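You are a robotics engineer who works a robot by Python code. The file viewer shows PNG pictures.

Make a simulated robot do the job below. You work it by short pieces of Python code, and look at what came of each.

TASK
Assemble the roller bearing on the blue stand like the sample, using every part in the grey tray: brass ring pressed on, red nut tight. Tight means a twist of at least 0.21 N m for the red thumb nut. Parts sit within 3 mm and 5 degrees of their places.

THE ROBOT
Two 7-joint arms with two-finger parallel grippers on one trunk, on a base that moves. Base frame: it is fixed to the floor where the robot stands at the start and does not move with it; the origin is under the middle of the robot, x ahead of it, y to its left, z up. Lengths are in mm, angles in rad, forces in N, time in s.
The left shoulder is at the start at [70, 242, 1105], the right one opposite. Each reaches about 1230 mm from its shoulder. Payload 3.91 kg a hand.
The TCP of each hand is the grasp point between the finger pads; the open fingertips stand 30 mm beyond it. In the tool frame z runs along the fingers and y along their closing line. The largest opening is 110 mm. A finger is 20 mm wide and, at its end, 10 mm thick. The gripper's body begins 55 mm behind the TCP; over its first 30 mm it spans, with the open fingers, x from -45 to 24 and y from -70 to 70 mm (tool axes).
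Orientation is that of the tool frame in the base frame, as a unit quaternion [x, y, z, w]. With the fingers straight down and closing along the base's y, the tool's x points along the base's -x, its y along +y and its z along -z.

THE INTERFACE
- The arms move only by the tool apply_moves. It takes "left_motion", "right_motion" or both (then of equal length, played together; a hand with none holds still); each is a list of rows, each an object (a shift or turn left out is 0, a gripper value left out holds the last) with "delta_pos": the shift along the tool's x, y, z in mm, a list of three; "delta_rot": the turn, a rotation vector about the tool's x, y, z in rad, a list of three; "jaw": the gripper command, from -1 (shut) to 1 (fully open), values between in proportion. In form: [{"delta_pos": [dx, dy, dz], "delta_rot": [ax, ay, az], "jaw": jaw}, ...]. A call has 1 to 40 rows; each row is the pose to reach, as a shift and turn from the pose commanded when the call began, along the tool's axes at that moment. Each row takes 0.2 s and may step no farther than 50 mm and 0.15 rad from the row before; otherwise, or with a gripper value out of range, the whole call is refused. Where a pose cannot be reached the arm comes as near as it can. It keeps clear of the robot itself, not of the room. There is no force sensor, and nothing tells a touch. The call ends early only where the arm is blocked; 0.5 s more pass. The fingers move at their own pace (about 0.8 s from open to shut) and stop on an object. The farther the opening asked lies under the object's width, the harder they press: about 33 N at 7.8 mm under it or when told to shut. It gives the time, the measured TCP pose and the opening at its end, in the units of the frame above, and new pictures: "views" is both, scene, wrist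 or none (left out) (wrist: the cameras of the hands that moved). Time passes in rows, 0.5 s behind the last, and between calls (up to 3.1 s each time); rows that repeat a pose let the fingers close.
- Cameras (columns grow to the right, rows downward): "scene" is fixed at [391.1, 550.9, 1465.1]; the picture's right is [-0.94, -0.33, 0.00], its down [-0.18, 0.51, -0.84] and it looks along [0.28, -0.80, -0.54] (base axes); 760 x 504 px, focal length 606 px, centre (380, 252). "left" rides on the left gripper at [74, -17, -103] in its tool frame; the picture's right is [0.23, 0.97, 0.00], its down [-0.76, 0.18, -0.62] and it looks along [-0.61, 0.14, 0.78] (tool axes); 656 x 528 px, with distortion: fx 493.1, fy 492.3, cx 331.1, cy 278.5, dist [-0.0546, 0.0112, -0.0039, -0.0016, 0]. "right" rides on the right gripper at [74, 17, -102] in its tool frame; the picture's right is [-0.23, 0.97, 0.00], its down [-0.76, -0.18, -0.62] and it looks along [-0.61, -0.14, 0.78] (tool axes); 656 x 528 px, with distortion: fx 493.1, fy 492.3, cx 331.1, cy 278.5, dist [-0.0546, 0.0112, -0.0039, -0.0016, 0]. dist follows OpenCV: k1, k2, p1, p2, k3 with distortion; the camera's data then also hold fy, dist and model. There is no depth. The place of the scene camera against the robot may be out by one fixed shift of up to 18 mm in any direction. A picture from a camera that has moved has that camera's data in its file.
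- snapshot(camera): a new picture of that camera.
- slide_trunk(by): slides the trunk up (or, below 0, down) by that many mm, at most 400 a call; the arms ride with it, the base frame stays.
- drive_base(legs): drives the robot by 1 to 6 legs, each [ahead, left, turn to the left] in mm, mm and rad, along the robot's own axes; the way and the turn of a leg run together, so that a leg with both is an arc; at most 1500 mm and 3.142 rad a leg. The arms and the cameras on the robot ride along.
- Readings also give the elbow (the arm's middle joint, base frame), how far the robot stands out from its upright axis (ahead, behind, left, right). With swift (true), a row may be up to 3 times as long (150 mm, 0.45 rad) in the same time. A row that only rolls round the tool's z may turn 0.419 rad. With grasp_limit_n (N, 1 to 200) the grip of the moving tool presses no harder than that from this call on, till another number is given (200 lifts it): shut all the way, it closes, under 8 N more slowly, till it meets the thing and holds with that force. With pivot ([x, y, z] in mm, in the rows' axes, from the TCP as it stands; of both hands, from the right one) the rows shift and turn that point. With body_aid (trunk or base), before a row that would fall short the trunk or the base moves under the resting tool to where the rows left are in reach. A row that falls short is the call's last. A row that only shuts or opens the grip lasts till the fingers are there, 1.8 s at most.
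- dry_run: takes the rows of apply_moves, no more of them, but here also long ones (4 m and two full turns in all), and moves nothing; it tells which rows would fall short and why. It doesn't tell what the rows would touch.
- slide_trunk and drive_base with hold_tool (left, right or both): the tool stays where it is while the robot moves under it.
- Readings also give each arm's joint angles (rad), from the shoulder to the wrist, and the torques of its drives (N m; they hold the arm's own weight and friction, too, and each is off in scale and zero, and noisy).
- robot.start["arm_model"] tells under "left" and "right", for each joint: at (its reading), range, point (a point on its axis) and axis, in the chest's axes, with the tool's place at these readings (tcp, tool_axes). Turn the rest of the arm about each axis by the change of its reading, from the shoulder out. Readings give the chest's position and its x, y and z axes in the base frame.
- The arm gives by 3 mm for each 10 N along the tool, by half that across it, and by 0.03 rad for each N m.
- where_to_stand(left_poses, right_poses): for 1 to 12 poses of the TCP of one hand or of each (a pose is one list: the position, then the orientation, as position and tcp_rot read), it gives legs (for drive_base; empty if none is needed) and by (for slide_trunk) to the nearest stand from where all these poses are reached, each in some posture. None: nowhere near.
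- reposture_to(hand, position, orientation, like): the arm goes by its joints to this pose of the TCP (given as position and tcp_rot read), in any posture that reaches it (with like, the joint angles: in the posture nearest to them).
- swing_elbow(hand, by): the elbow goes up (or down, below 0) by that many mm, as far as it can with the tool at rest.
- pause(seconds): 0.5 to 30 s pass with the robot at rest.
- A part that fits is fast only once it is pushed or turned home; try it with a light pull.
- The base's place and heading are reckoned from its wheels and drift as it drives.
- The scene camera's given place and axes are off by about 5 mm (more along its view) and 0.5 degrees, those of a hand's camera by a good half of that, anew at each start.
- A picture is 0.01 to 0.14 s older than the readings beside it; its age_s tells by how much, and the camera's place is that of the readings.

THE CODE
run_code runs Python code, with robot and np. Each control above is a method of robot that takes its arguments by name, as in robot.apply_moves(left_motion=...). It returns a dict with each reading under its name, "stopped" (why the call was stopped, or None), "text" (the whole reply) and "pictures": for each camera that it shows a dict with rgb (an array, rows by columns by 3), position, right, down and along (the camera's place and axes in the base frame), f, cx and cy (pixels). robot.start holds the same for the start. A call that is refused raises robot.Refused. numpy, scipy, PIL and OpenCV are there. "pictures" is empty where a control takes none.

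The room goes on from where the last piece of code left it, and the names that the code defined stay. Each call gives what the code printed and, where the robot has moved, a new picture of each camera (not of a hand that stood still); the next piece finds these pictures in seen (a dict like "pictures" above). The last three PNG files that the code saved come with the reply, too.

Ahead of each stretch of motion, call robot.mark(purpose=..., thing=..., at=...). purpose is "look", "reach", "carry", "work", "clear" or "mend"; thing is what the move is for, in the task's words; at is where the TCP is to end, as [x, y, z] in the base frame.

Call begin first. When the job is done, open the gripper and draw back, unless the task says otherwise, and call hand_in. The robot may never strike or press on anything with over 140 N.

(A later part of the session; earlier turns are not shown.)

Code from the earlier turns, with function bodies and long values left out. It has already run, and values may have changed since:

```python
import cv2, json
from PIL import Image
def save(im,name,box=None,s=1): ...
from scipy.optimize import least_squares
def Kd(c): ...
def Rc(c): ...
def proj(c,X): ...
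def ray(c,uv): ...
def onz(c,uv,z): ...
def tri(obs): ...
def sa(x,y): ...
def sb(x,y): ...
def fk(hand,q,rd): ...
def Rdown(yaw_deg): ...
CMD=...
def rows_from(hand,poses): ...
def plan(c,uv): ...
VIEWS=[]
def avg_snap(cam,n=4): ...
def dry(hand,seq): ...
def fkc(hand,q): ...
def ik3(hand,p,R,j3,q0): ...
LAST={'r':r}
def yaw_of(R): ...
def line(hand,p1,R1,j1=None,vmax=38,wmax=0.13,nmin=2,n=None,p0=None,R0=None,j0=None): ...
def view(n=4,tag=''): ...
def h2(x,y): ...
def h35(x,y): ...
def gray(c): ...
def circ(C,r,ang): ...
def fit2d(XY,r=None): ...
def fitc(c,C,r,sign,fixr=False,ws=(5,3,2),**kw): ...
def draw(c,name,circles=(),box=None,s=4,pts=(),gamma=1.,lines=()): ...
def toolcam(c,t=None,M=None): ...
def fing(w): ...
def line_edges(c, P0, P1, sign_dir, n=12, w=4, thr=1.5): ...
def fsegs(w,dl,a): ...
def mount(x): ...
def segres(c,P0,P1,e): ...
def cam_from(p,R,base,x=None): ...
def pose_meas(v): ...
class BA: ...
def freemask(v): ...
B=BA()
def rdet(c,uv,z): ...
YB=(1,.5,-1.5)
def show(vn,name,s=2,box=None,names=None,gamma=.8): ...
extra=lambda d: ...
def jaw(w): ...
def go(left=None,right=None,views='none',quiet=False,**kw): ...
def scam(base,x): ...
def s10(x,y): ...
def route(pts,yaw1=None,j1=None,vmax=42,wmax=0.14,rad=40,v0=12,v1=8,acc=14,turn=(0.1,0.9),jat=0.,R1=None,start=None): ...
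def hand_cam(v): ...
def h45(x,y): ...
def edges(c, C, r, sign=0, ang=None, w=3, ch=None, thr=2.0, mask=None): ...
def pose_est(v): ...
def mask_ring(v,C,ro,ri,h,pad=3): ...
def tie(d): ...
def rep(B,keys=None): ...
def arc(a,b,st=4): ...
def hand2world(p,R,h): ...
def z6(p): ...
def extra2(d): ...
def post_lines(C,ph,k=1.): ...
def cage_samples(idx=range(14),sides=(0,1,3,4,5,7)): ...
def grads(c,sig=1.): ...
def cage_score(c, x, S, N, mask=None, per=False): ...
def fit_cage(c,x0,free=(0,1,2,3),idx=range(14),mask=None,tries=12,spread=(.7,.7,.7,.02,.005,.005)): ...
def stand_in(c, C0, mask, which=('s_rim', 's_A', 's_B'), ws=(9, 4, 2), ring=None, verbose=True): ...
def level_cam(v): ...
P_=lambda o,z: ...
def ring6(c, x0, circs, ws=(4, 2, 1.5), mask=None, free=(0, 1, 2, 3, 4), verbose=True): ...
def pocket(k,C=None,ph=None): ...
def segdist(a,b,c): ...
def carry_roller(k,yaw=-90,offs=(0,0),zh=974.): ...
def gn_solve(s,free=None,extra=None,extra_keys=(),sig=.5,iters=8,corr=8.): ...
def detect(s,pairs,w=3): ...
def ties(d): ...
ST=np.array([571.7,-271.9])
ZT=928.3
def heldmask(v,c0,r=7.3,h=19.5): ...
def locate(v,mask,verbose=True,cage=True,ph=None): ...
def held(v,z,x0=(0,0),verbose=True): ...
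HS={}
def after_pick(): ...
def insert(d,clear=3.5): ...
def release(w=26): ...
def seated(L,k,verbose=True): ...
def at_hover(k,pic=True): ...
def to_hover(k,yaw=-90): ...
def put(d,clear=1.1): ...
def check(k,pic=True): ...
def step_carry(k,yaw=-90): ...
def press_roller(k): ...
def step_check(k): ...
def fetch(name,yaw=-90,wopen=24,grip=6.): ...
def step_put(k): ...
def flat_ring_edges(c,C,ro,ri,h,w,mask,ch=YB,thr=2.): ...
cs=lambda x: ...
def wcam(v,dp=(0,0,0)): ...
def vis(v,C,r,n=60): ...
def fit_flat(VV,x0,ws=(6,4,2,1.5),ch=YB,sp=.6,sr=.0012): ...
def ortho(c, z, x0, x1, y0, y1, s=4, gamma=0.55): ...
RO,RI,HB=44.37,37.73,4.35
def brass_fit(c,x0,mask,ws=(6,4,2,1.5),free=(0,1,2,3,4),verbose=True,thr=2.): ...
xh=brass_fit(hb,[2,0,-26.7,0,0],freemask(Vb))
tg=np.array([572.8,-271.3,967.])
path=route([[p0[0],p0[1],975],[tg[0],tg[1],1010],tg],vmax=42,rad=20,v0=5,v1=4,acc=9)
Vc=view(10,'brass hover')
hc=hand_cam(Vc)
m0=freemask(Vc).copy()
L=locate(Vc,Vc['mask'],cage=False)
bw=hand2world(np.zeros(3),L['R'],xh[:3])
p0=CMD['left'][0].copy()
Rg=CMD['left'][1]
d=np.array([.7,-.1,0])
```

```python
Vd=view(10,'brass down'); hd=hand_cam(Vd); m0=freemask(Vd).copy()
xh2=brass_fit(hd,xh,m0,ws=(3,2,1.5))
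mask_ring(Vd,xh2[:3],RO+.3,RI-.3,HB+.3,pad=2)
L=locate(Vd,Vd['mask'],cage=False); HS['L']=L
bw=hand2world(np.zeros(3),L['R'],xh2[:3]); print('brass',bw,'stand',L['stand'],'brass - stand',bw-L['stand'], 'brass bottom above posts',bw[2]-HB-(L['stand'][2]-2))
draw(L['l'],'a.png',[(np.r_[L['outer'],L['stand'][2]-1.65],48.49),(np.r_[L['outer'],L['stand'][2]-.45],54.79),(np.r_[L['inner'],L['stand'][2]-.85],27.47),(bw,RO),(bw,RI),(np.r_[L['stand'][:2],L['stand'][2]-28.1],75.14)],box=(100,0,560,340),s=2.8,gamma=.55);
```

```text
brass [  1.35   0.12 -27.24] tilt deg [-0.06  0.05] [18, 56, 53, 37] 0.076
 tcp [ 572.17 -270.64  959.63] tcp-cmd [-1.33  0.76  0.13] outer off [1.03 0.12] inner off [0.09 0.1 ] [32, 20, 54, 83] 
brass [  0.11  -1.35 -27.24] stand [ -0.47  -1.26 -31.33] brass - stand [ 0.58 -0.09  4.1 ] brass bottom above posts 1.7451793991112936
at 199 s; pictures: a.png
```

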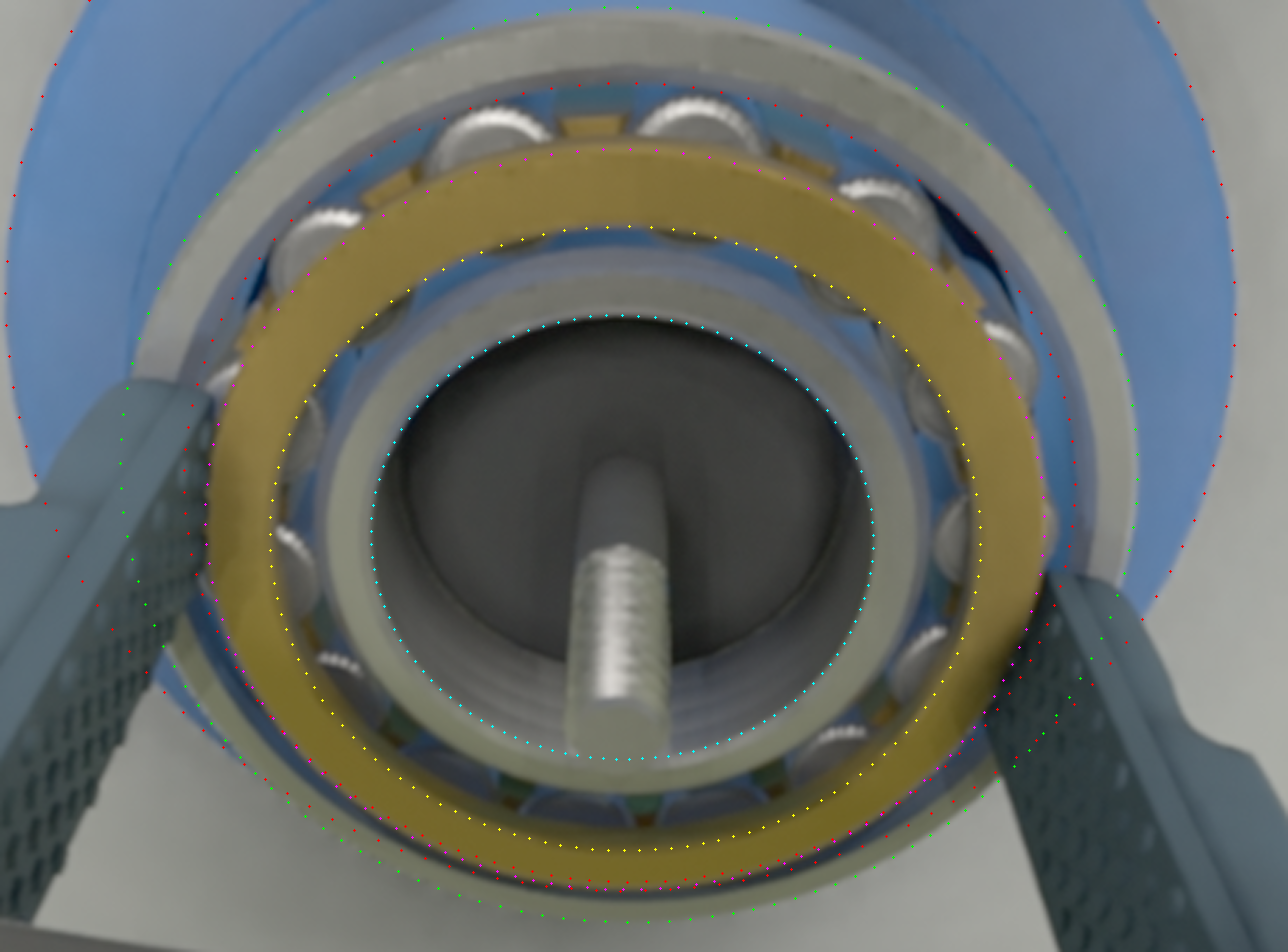

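```python
p0=CMD['left'][0].copy(); Rg=CMD['left'][1]
robot.mark(purpose='reach',thing='brass ring',at=(p0+[-.2,-1.2,9]).tolist())
r=go([(p0,Rg,jaw(96)),(p0+[0,-.3,4],Rg,None),(p0+[-.2,-1.2,9],Rg,None),(p0+[-.2,-1.2,9],Rg,jaw(74))])
```

```text
t 200.5 pos [571.1, -272.7, 967.4] err [-2.2 -0.1 -1.1] rot err mrad [ 1.4  1.4 -2.8] w 74.0 
  q [1.607, 0.038, -1.492, 1.785, 1.614, -1.641, 0.175] tq [47.33, 0.67, 19.42, 1.36, 0.03, 0.04, 0.0] elb [611.5, 226.8, 1126.7]
at 201 s; pictures: scene, left
```

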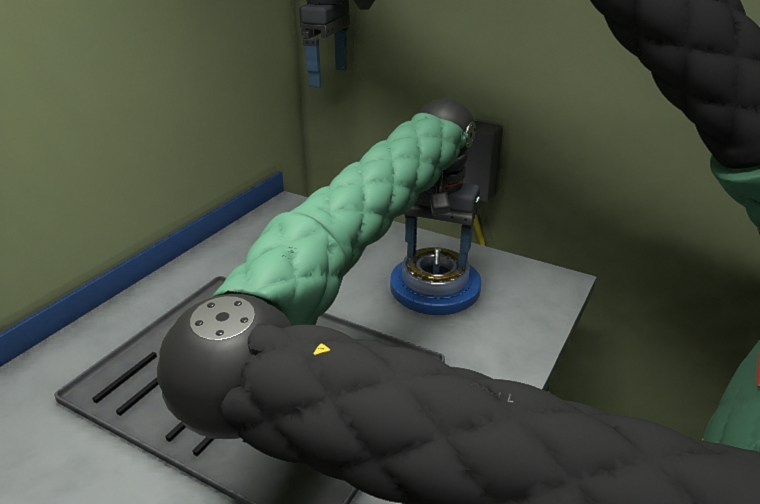

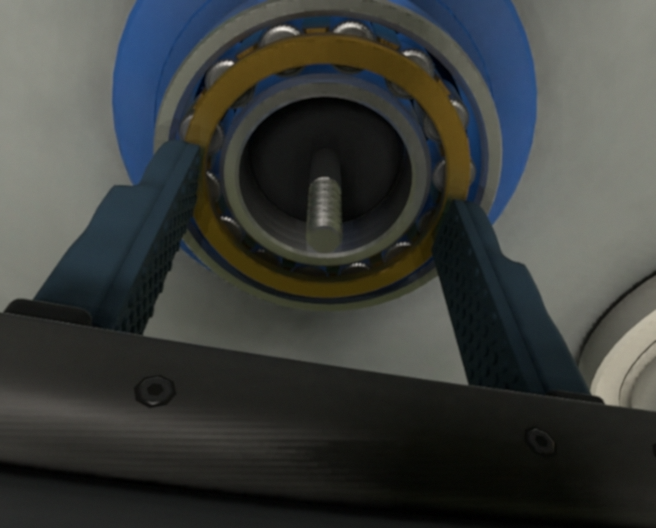

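```python
def brass_state(tag,name='a.png',n=12):
    v=view(n,tag); m0=freemask(v).copy(); l,R=level_cam(v); p=pose_est(v)[0]
    x0=np.r_[np.r_[ST+[.4,0],ZT+3.5]-p,0,0]
    x=brass_fit(l,x0,m0,ws=(6,4,2,1.5),free=(0,1,2),verbose=False)
    h=R.inv().apply(x[:3])*[-1,1,-1]
    mask_ring(v,h,RO+.3,RI-.3,HB+.3,pad=2)
    L=locate(v,v['mask'],cage=False)
    xt=brass_fit(l,x,m0,ws=(2,1.5),verbose=False)
    print('brass - stand',(x[:3]-L['stand']).round(2),'with tilt',(xt[:3]-L['stand']).round(2),np.degrees(xt[3:]).round(2),'TCP - brass',(-x[:3]).round(2))
    L['brass']=x[:3]; L['v']=v; L['m0']=m0
    q=proj(l,L['stand'])[0]
    if name: draw(l,name,[(np.r_[L['outer'],L['stand'][2]-1.65],48.49),(np.r_[L['outer'],L['stand'][2]-.45],54.79),(np.r_[L['inner'],L['stand'][2]-.85],27.47),(x[:3],RO),(x[:3],RI)],box=(q[0]-210,q[1]-190,q[0]+210,q[1]+150),s=3,gamma=.55)
    return L
L0=brass_state('brass loose')
```

```text
tcp [ 571.69 -272.33  967.96] tcp-cmd [-1.61  0.27 -0.54] outer off [0.98 0.18] inner off [0.12 0.12] [38, 26, 54, 90] 
brass - stand [0.46 0.09 3.24] with tilt [0.5  0.27 3.71] [0.4  0.18] TCP - brass [-0.47 -0.53 36.42]
at 201 s; pictures: a.png
```

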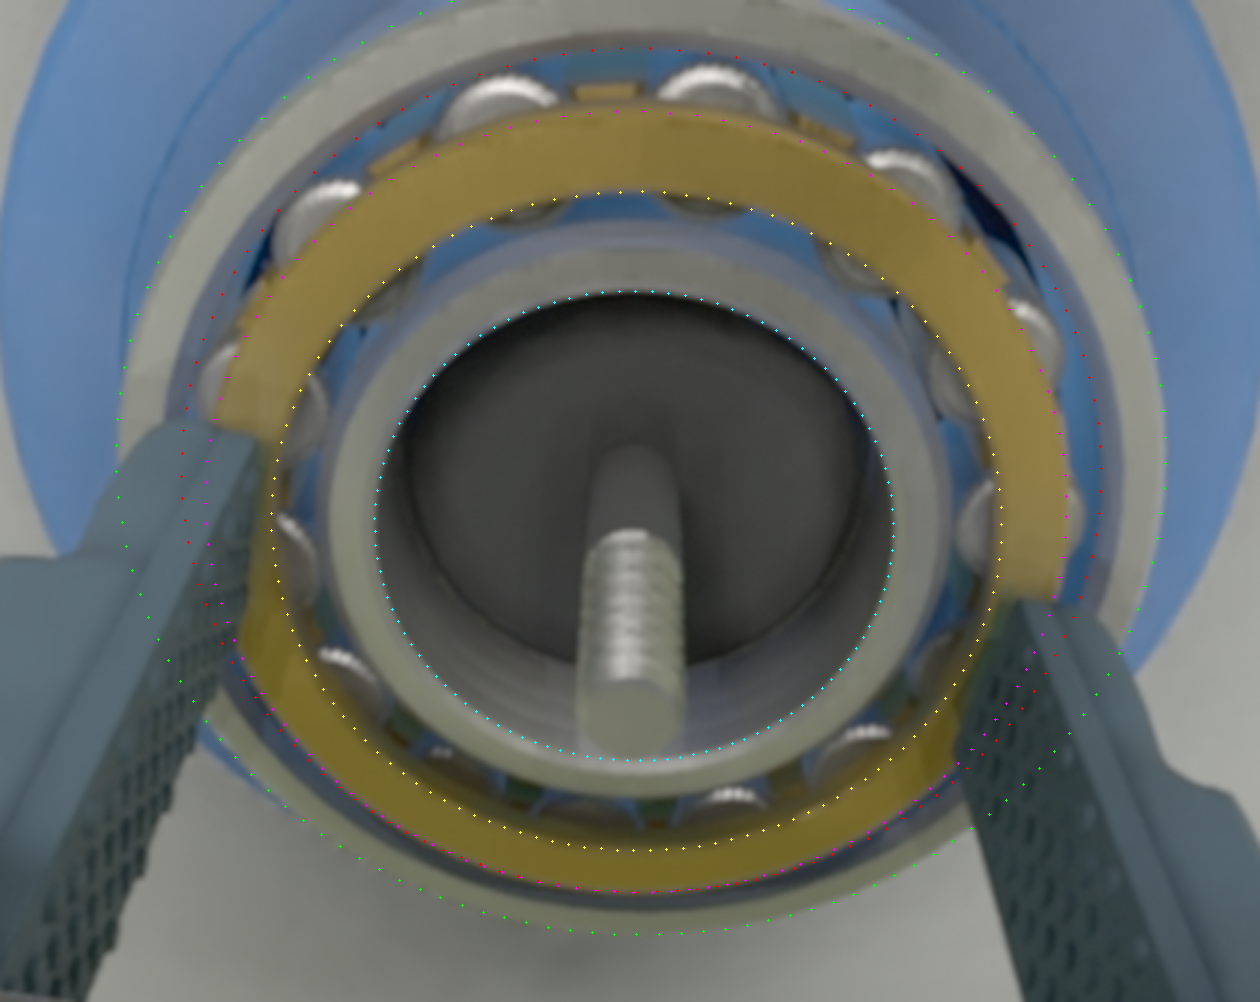

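```python
p0=CMD['left'][0].copy(); Rg=CMD['left'][1]; PZ=p0.copy(); TQ0=np.array(LAST['r']['left_joint torques'])
robot.mark(purpose='work',thing='brass ring',at=(p0+[.3,0,-7]).tolist())
r=go([(p0+[.3,0,-a],Rg,None) for a in (3,6,9,12,15,18.5)])
```

```text
t 201.9 pos [572.0, -271.9, 961.5] err [-1.6  0.7 11.5] rot err mrad [ 0.   0.  -2.8] w 73.9 
  q [1.599, 0.04, -1.497, 1.782, 1.604, -1.637, 0.171] tq [30.15, -0.38, 2.77, 2.18, 0.34, -0.01, 0.08] elb [612.6, 227.7, 1124.0]
at 202 s; pictures: scene, left
```

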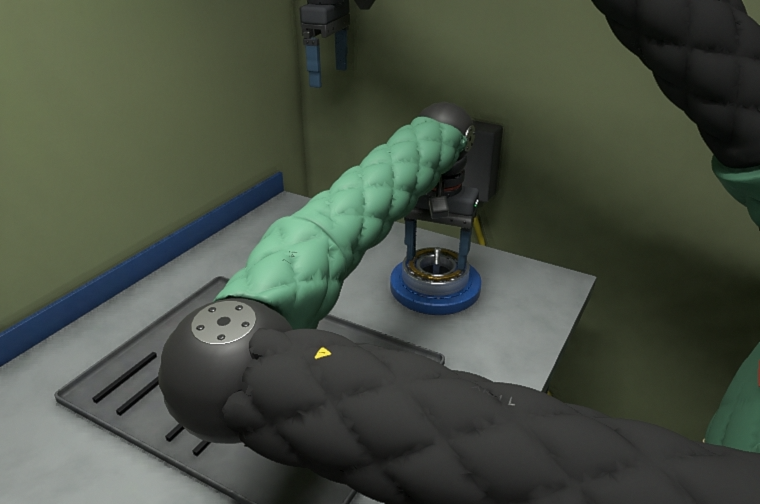

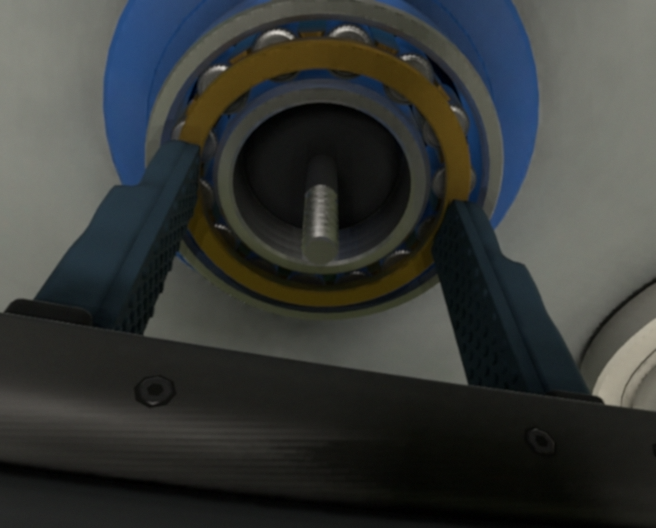

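```python
L1=brass_state('brass pressed'); print(np.array(LAST['r']['left_joint torques'])-TQ0)
```

```text
tcp [ 572.65 -272.2   962.8 ] tcp-cmd [-0.95  0.4  12.8 ] outer off [1.   0.12] inner off [0.12 0.04] [27, 21, 54, 86] 
brass - stand [0.32 0.56 7.79] with tilt [0.23 0.39 7.07] [-0.79 -0.31] TCP - brass [ 0.63 -0.86 26.72]
[-17.18  -1.05 -16.65   0.82   0.31  -0.05   0.08]
at 202 s; pictures: a.png
```

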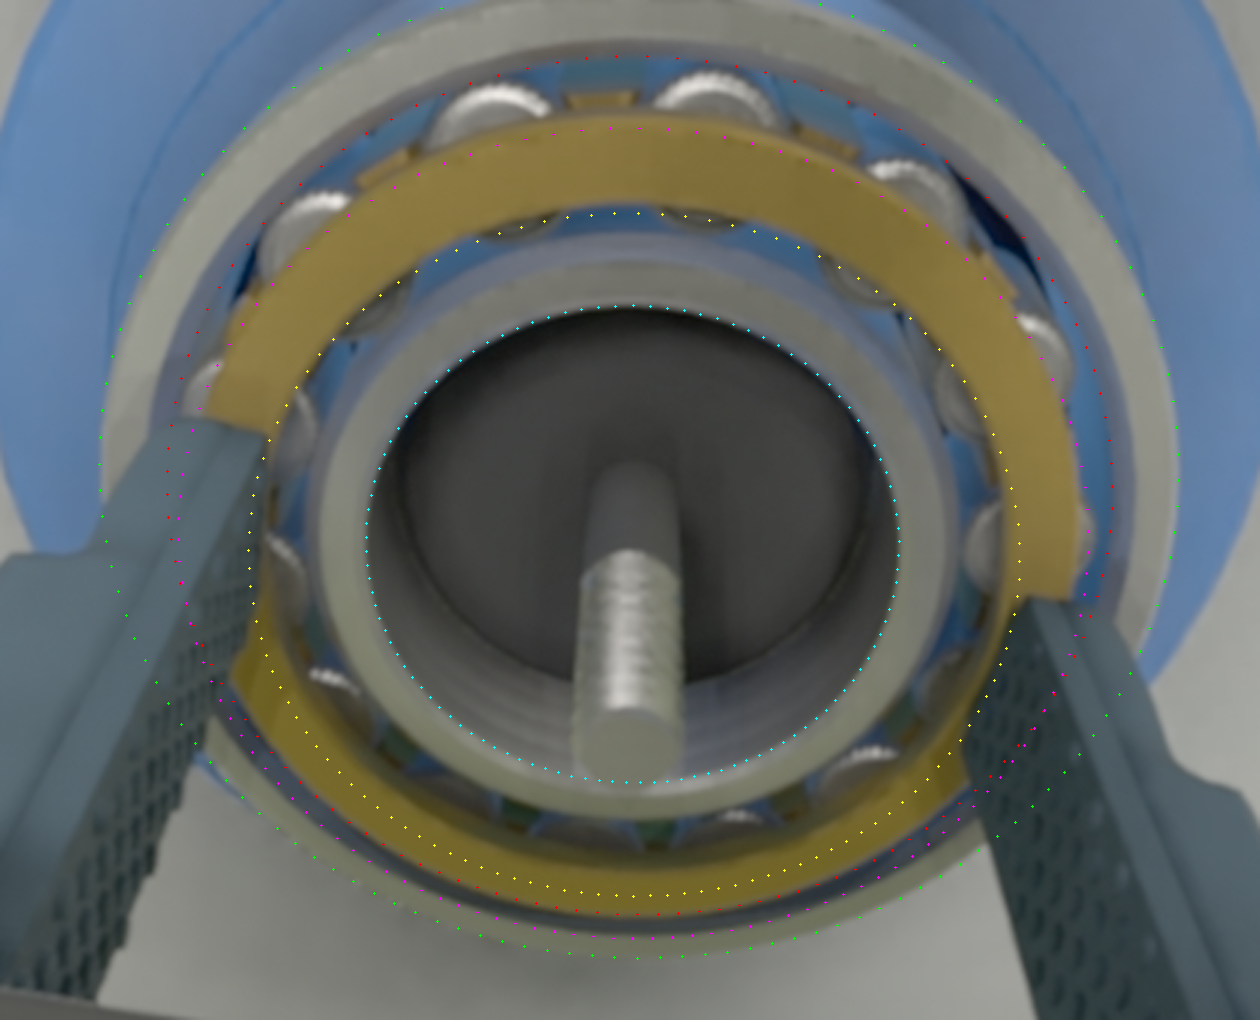

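```python
def brass_eval(v,name='a.png',loaded=False,z0=3.3):
    v.pop('mask',None)
    if loaded: v['cmd']=(v['p'].copy(),v['cmd'][1])
    m0=freemask(v).copy(); l,R=level_cam(v); p=pose_est(v)[0]
    h=R.inv().apply(np.r_[ST+[.4,0],ZT+z0]-p)*[-1,1,-1]
    mask_ring(v,h,RO+.3,RI-.3,HB+.3,pad=3)
    L=locate(v,v['mask'],cage=False)
    x=brass_fit(l,np.r_[L['stand']+[.4,0,z0],0,0],m0,ws=(4,2,1.5),free=(0,1,2),verbose=False)
    xt=brass_fit(l,x,m0,ws=(2,1.5),verbose=False)
    print('brass - stand',(x[:3]-L['stand']).round(2),'with tilt',(xt[:3]-L['stand']).round(2),np.degrees(xt[3:]).round(2),'TCP - brass',(-x[:3]).round(2))
    L['brass']=x[:3]; L['v']=v; L['m0']=m0
    q=proj(l,L['stand'])[0]
    if name: draw(l,name,[(np.r_[L['outer'],L['stand'][2]-1.65],48.49),(np.r_[L['outer'],L['stand'][2]-.45],54.79),(np.r_[L['inner'],L['stand'][2]-.85],27.47),(x[:3],RO),(x[:3],RI)],box=(q[0]-210,q[1]-190,q[0]+210,q[1]+150),s=3,gamma=.55)
    return L
L0=brass_eval(L0['v'],None); L1=brass_eval(L1['v'],None,loaded=True)
def ortho_L(L,z=-2.,s=9): 
    c=dict(L['l']); c['position']=c['position']-L['stand']; return ortho(c,z,-60,60,-60,60,s=s)
Image.fromarray(np.hstack([ortho_L(L0,s=6),ortho_L(L1,s=6)])).save('a.png')
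```

```text
tcp [ 571.69 -272.33  967.96] tcp-cmd [-1.61  0.27 -0.54] outer off [0.98 0.18] inner off [0.12 0.12] [38, 26, 54, 90] 
brass - stand [0.46 0.09 3.24] with tilt [0.5  0.27 3.71] [0.4  0.18] TCP - brass [-0.47 -0.53 36.42]
 tcp [ 572.65 -272.2   962.81] tcp-cmd [ 0.65 -0.3   1.31] outer off [1.   0.11] inner off [0.12 0.04] [30, 21, 54, 86] 
brass - stand [0.42 0.08 3.32] with tilt [0.45 0.11 3.36] [0.02 0.09] TCP - brass [ 0.53 -0.39 31.19]
at 202 s; pictures: a.png
```

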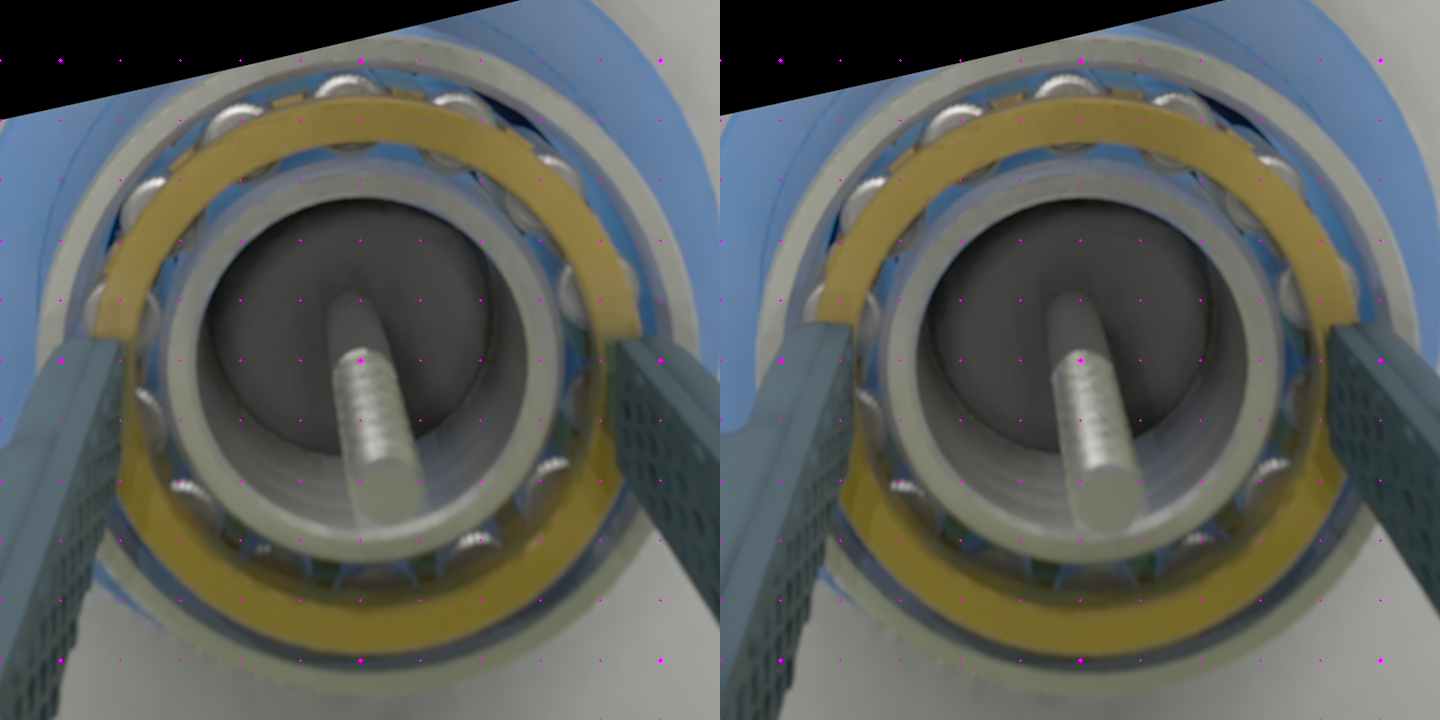

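```python
SM=np.array([812.0,-342.3])
def sample_fit(c,m,name=None,box=None,s=8):
    C=np.r_[SM,900.2]; az=np.degrees(np.arctan2(*(c['position'][:2]-C[:2])[::-1]))
    items=[(75.14,900.2,-1,dict(thr=1.5),arc(az-80,az+80,2)),(B.par['rSA'][0],B.par['zSA'][0],'v',dict(thr=.6),arc(az-80,az+80,2)),(54.79,ZT-.45,0,dict(thr=.8),arc(az-100,az+100,2))]
    x=np.r_[SM,0]
    for w,use in ((5,[0]),(3,[0,1]),(2,[0,1,2]),(1.5,[0,1,2])):
        E=[(items[i],edges(c,np.r_[x[:2],items[i][1]+x[2]],items[i][0],items[i][2],ang=items[i][4],w=w,mask=m,**items[i][3])[0]) for i in use]
        f=lambda y:np.r_[np.concatenate([np.linalg.norm(onz(c,e,it[1]+y[2])[:,:2]-y[:2],axis=1)-it[0] for it,e in E if len(e)]),y[2]*.1]
        o=least_squares(f,x,loss='cauchy',f_scale=.12); x=o.x
    zs=[]
    for r,sg,ch,thr in ((RI,1,YB,1.5),):
        z=931+x[2]
        for w in (3,2,1.5):
            e,_=edges(c,np.r_[x[:2],z],r,sg,ang=arc(az-70,az+70,2),w=w,mask=m,ch=ch,thr=thr)
            if len(e)<3: break
            z=least_squares(lambda y:np.linalg.norm(onz(c,e,y[0])[:,:2]-x[:2],axis=1)-r,[z],loss='cauchy',f_scale=.12).x[0]
        zs.append((round(z-x[2]-ZT,2),len(e)))
    print(x.round(2),[len(e) for it,e in E],np.median(np.abs(o.fun)).round(3),'brass top above ZT',zs)
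    Z=x[2]
    if name: draw(c,name,[(np.r_[x[:2],900.2+Z],75.14,0),(np.r_[x[:2],ZT-.45+Z],54.79,1),(np.r_[x[:2],ZT+3.3+Z],RO,3),(np.r_[x[:2],ZT+3.3+Z],RI,3),(np.r_[x[:2],ZT+3.3-HB+Z],RO,2)],box=box,s=s,gamma=.6)
    return x
for idx in (7,36,38,71,75,76):
    v=VIEWS[idx]; v.pop('mask',None); print(idx,end=' '); sample_fit(wcam(v),freemask(v),'a.png' if idx==38 else None,box=(540,270,656,420),s=9)
```

```text
7 [ 824.6  -353.88  -15.53] [26, 35, 9] 0.171 brass top above ZT [(np.float64(2.7), 0)]
36 [ 811.49 -342.5    -1.42] [46, 13, 20] 0.058 brass top above ZT [(np.float64(3.12), 23)]
38 [ 811.72 -342.77    0.27] [50, 12, 30] 0.072 brass top above ZT [(np.float64(3.05), 33)]
71 [ 813.17 -343.94   -1.16] [43, 11, 20] 0.077 brass top above ZT [(np.float64(3.55), 22)]
75 [ 812.08 -343.64   -0.12] [48, 20, 27] 0.078 brass top above ZT [(np.float64(3.48), 31)]
76 [ 811.08 -343.13    0.81] [48, 11, 22] 0.056 brass top above ZT [(np.float64(3.05), 28)]
at 202 s; pictures: a.png
```

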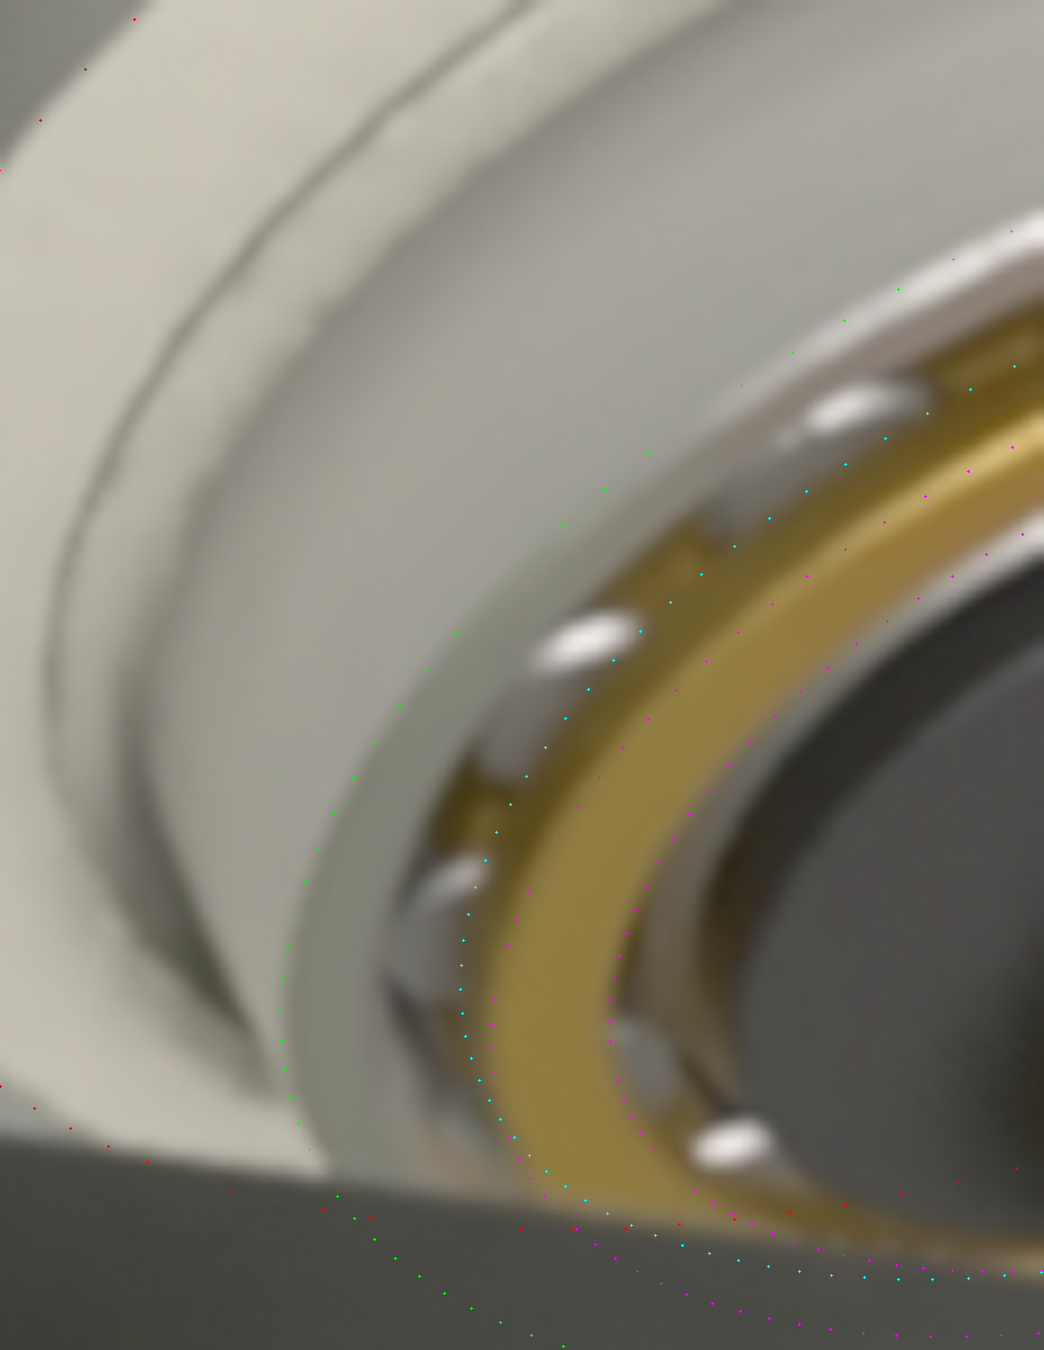

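```python
p1=CMD['left'][0].copy(); Rg=CMD['left'][1]
r=go([(p1+[0,0,-a],Rg,None) for a in (3.5,7)])
print(np.array(r['left_joint torques'])-TQ0)
if not r['stopped']:
    up=np.array([573.2,-272.0,967.]); dn=np.array([573.2,-272.0,960.2]); p1=CMD['left'][0].copy()
    robot.mark(purpose='reach',thing='brass ring',at=dn.tolist())
    r=go([(p1+[0,0,9],Rg,None),(p1+[0,0,18],Rg,None),(up,Rg,None),(up,Rg,jaw(97))])
```

```text
t 202.5 pos [572.0, -271.9, 961.4] err [-1.6  0.7 18.4] rot err mrad [ 0.   0.  -2.8] w 73.9 
  q [1.597, 0.038, -1.497, 1.778, 1.602, -1.637, 0.168] tq [21.11, -1.03, -6.19, 3.07, 0.31, 0.06, -0.05] elb [611.2, 225.7, 1121.7]
[-26.22  -1.7  -25.61   1.71   0.28   0.02  -0.05]
t 203.9 pos [571.6, -271.6, 966.7] err [-1.6  0.4 -0.3] rot err mrad [ 0.   2.8 -2.8] w 96.9 
  q [1.609, 0.04, -1.497, 1.787, 1.616, -1.637, 0.176] tq [47.1, 1.22, 19.06, 1.6, 0.1, 0.06, 0.17] elb [608.7, 228.4, 1128.4]
at 204 s; pictures: scene, left
```

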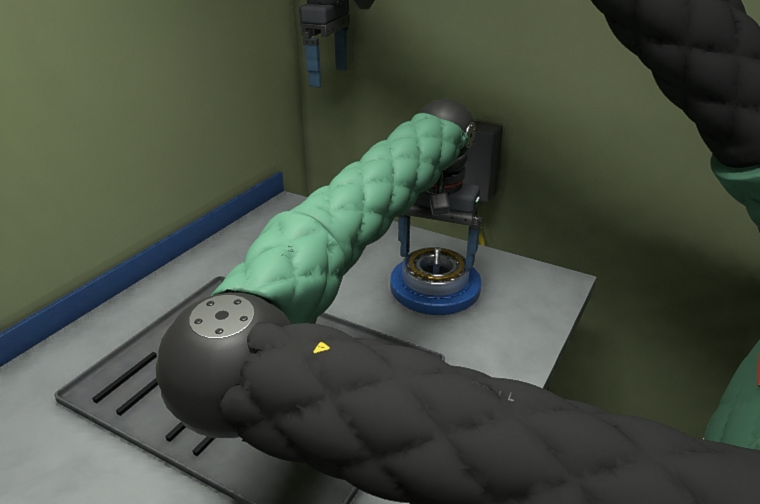

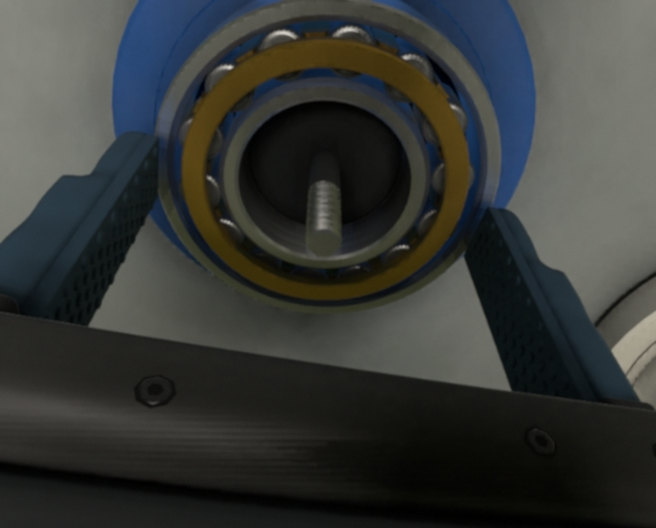

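```python
L2=brass_eval(view(12,'after press'))
```

```text
tcp [ 571.74 -271.27  967.72] tcp-cmd [-1.46  0.73  0.72] outer off [0.98 0.25] inner off [0.18 0.17] [38, 24, 64, 89] 
brass - stand [0.44 0.24 3.35] with tilt [0.48 0.39 3.76] [0.38 0.26] TCP - brass [-0.39  0.39 36.06]
at 204 s; pictures: a.png
```

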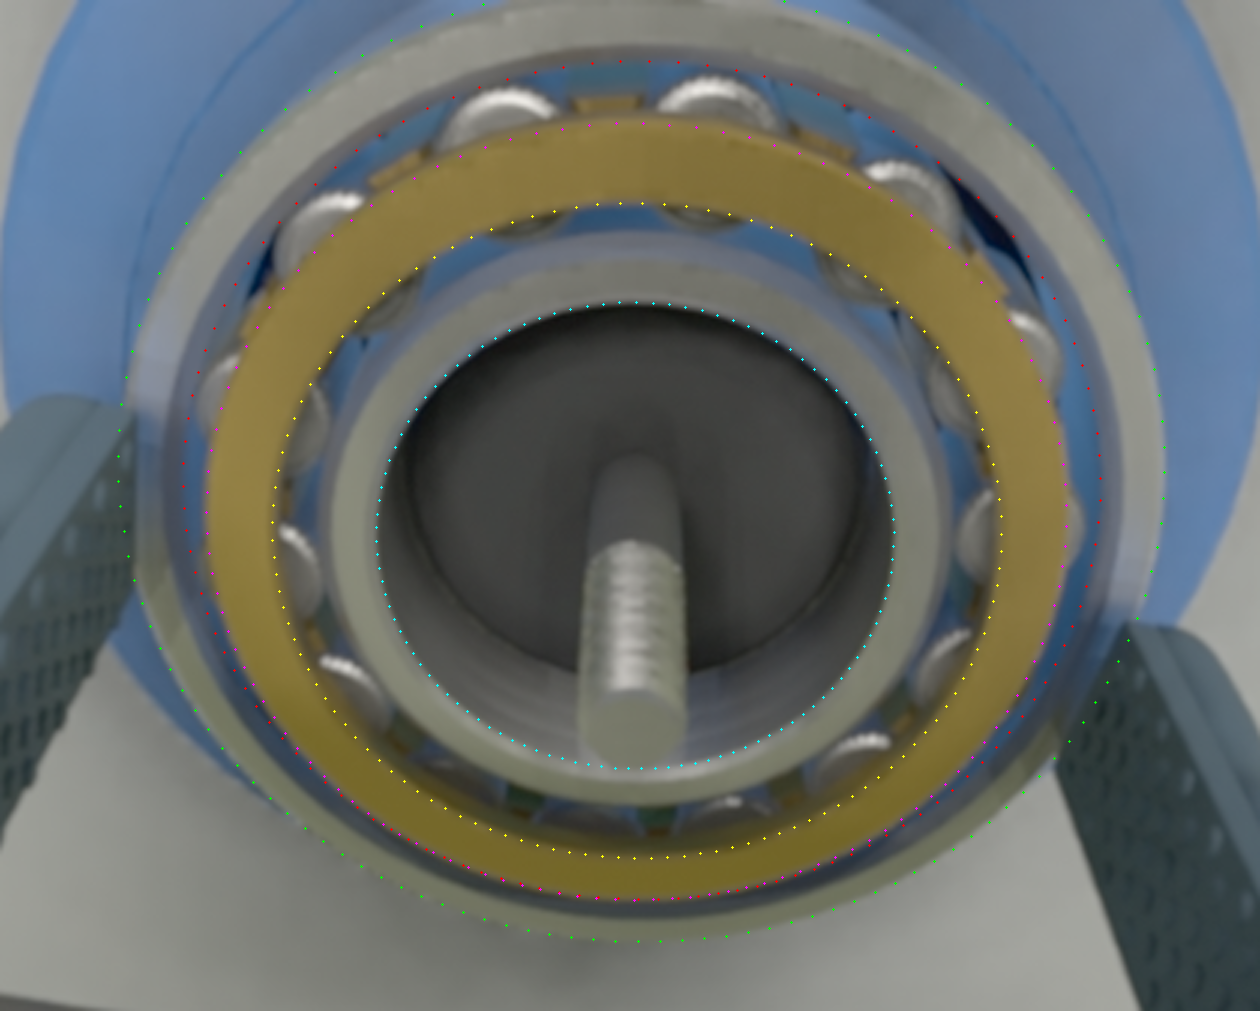

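```python
p0=CMD['left'][0].copy(); dn=p0+[.3,-.4,-7.3]
r=go([(p0+[.3,-.4,-4.5],Rg,None),(dn,Rg,None),(dn,Rg,jaw(82))])
Vp0=view(8,'pull before')
robot.mark(purpose='work',thing='brass ring',at=(dn+[0,0,3.2]).tolist())
r=go([(dn+[0,0,1.6],Rg,None),(dn+[0,0,3.2],Rg,None)])
```

```text
t 205.3 pos [573.1, -270.7, 958.5] err [-0.4  1.7 -1.2] rot err mrad [ 2.8  2.8 -2.8] w 87.1 
  q [1.6, 0.04, -1.504, 1.787, 1.606, -1.634, 0.175] tq [46.98, -0.33, 18.55, 1.49, 0.24, 0.31, 0.15] elb [614.0, 224.1, 1125.4]
t 206.2 pos [572.7, -271.5, 958.4] err [-0.8  0.9 -4.5] rot err mrad [ 4.2  4.2 -2.8] w 87.1 
  q [1.6, 0.04, -1.503, 1.785, 1.609, -1.635, 0.175] tq [50.17, 1.01, 22.82, 1.29, -0.04, 0.06, 0.11] elb [614.0, 224.1, 1125.4]
at 206 s; pictures: scene, left
```

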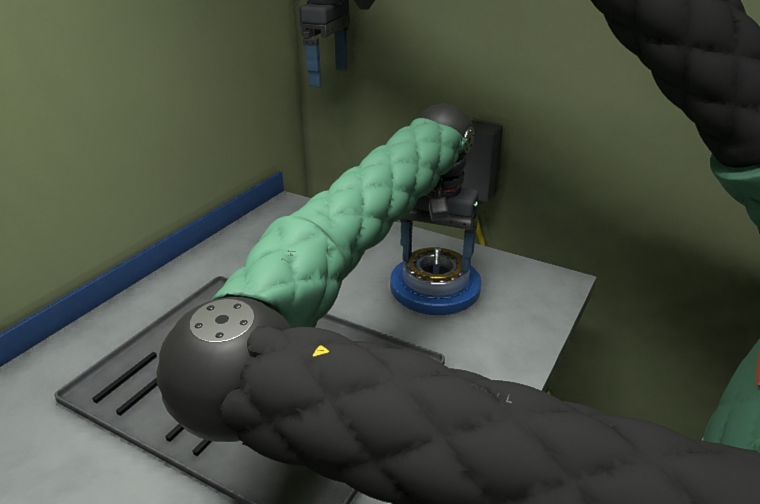

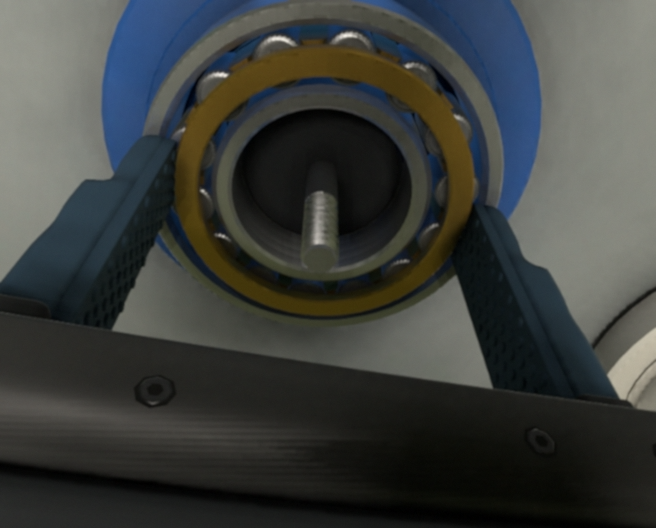

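```python
Vp1=view(10,'pull during')
Lp0=brass_eval(Vp0,None); Lp1=brass_eval(Vp1,None,z0=5)
A=draw(Vp0,None,[],box=(170,0,500,130),s=4,gamma=.55); Bm=draw(Vp1,None,[],box=(170,0,500,130),s=4,gamma=.55)
Image.fromarray(np.vstack([A,Bm])).save('a.png')
dd=np.clip(128+(Vp1['img']-Vp0['img'])*4,0,255).astype(np.uint8); Image.fromarray(cv2.resize(dd[0:350,100:560],None,fx=2.8,fy=2.8,interpolation=cv2.INTER_CUBIC)).save('b.png')
```

```text
tcp [ 572.   -271.35  959.43] tcp-cmd [-1.5   1.05 -0.27] outer off [0.32 0.1 ] inner off [0.1  0.08] [32, 23, 51, 83] 
brass - stand [0.38 0.06 3.42] with tilt [0.39 0.08 3.47] [0.04 0.03] TCP - brass [-0.08  0.49 27.71]
 tcp [ 572.58 -271.57  959.99] tcp-cmd [-0.92  0.83 -2.91] outer off [0.29 0.14] inner off [0.09 0.17] [31, 24, 55, 85] 
brass - stand [ 0.84 -0.08  4.09] with tilt [ 0.93 -0.04  4.14] [0.   0.22] TCP - brass [ 0.04  0.42 27.6 ]
at 206 s; pictures: a.png, b.png
```

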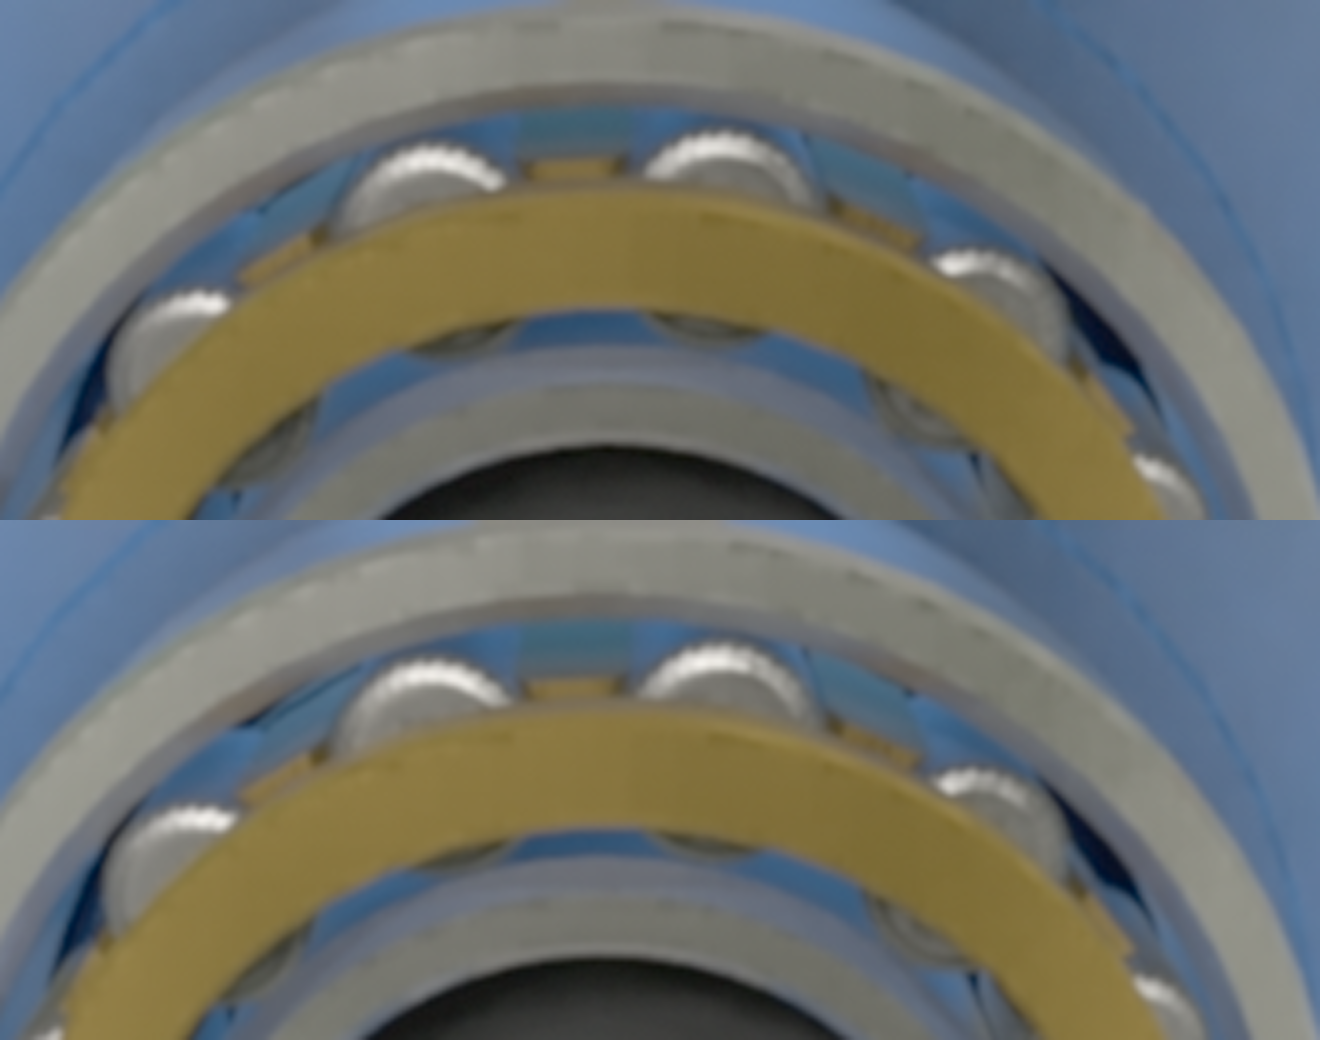

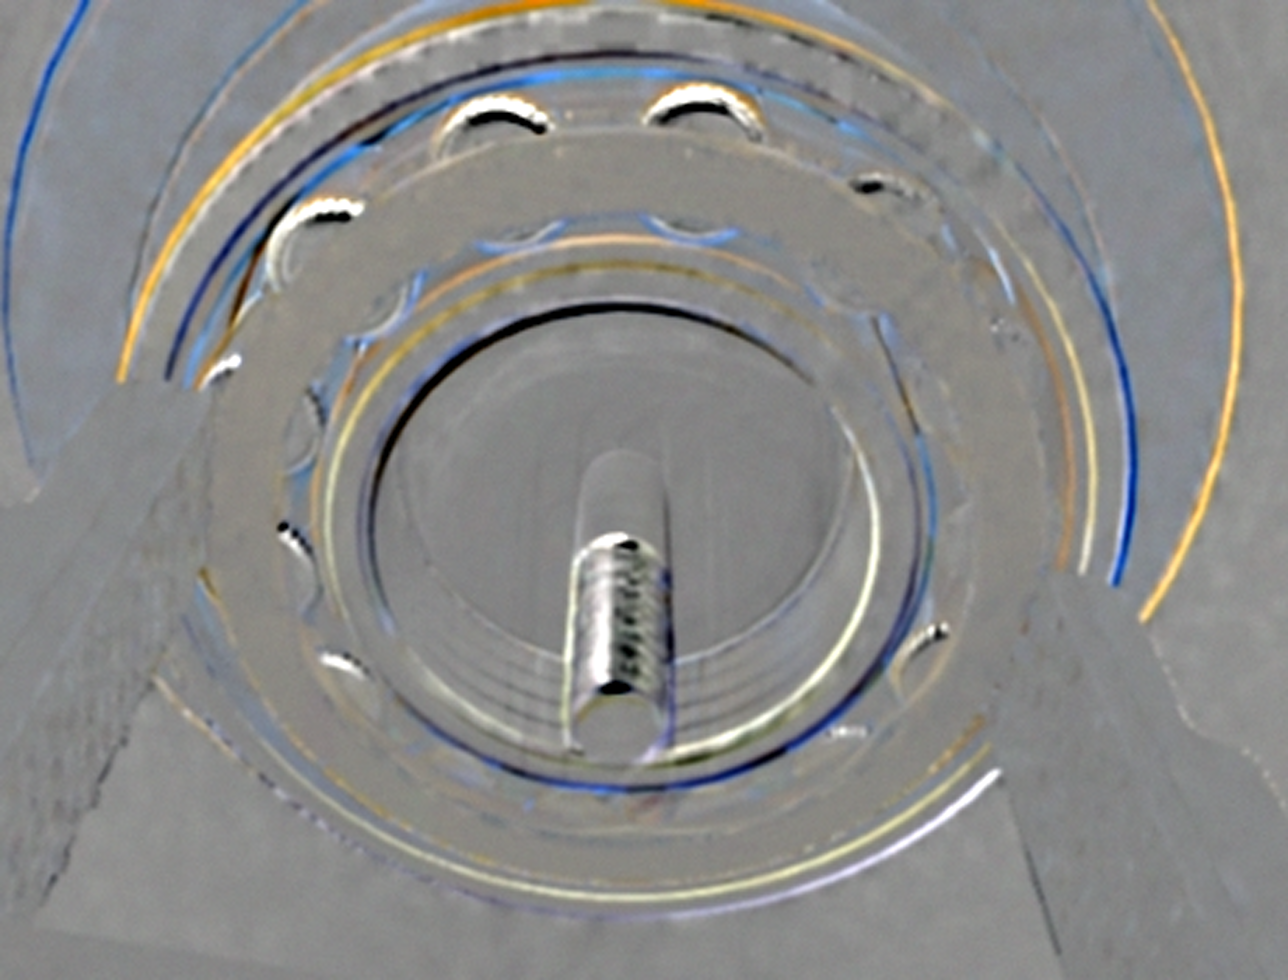

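```python
WC=np.array([686.3,8.6,885.]); ims=[]
for idx in (4,16,39,55,3,30):
    v=VIEWS[idx]; c=wcam(v); q=proj(c,WC)[0]; hw=110 if idx!=3 else 55
    b=np.array([q[0]-hw,q[1]-hw,q[0]+hw,q[1]+hw]); b[[0,2]]-=min(0,b[0])+max(0,b[2]-656); b[[1,3]]-=min(0,b[1])+max(0,b[3]-528)
    im=draw(c,None,[(WC,32.9),(WC+[0,0,10],12),(WC+[0,0,10],5)],box=b,s=500/(2*hw),gamma=.45); ims.append(cv2.resize(im,(500,500)))
Image.fromarray(np.vstack([np.hstack(ims[:3]),np.hstack(ims[3:])])).save('a.png')
```

```text
at 206 s; pictures: a.png
```

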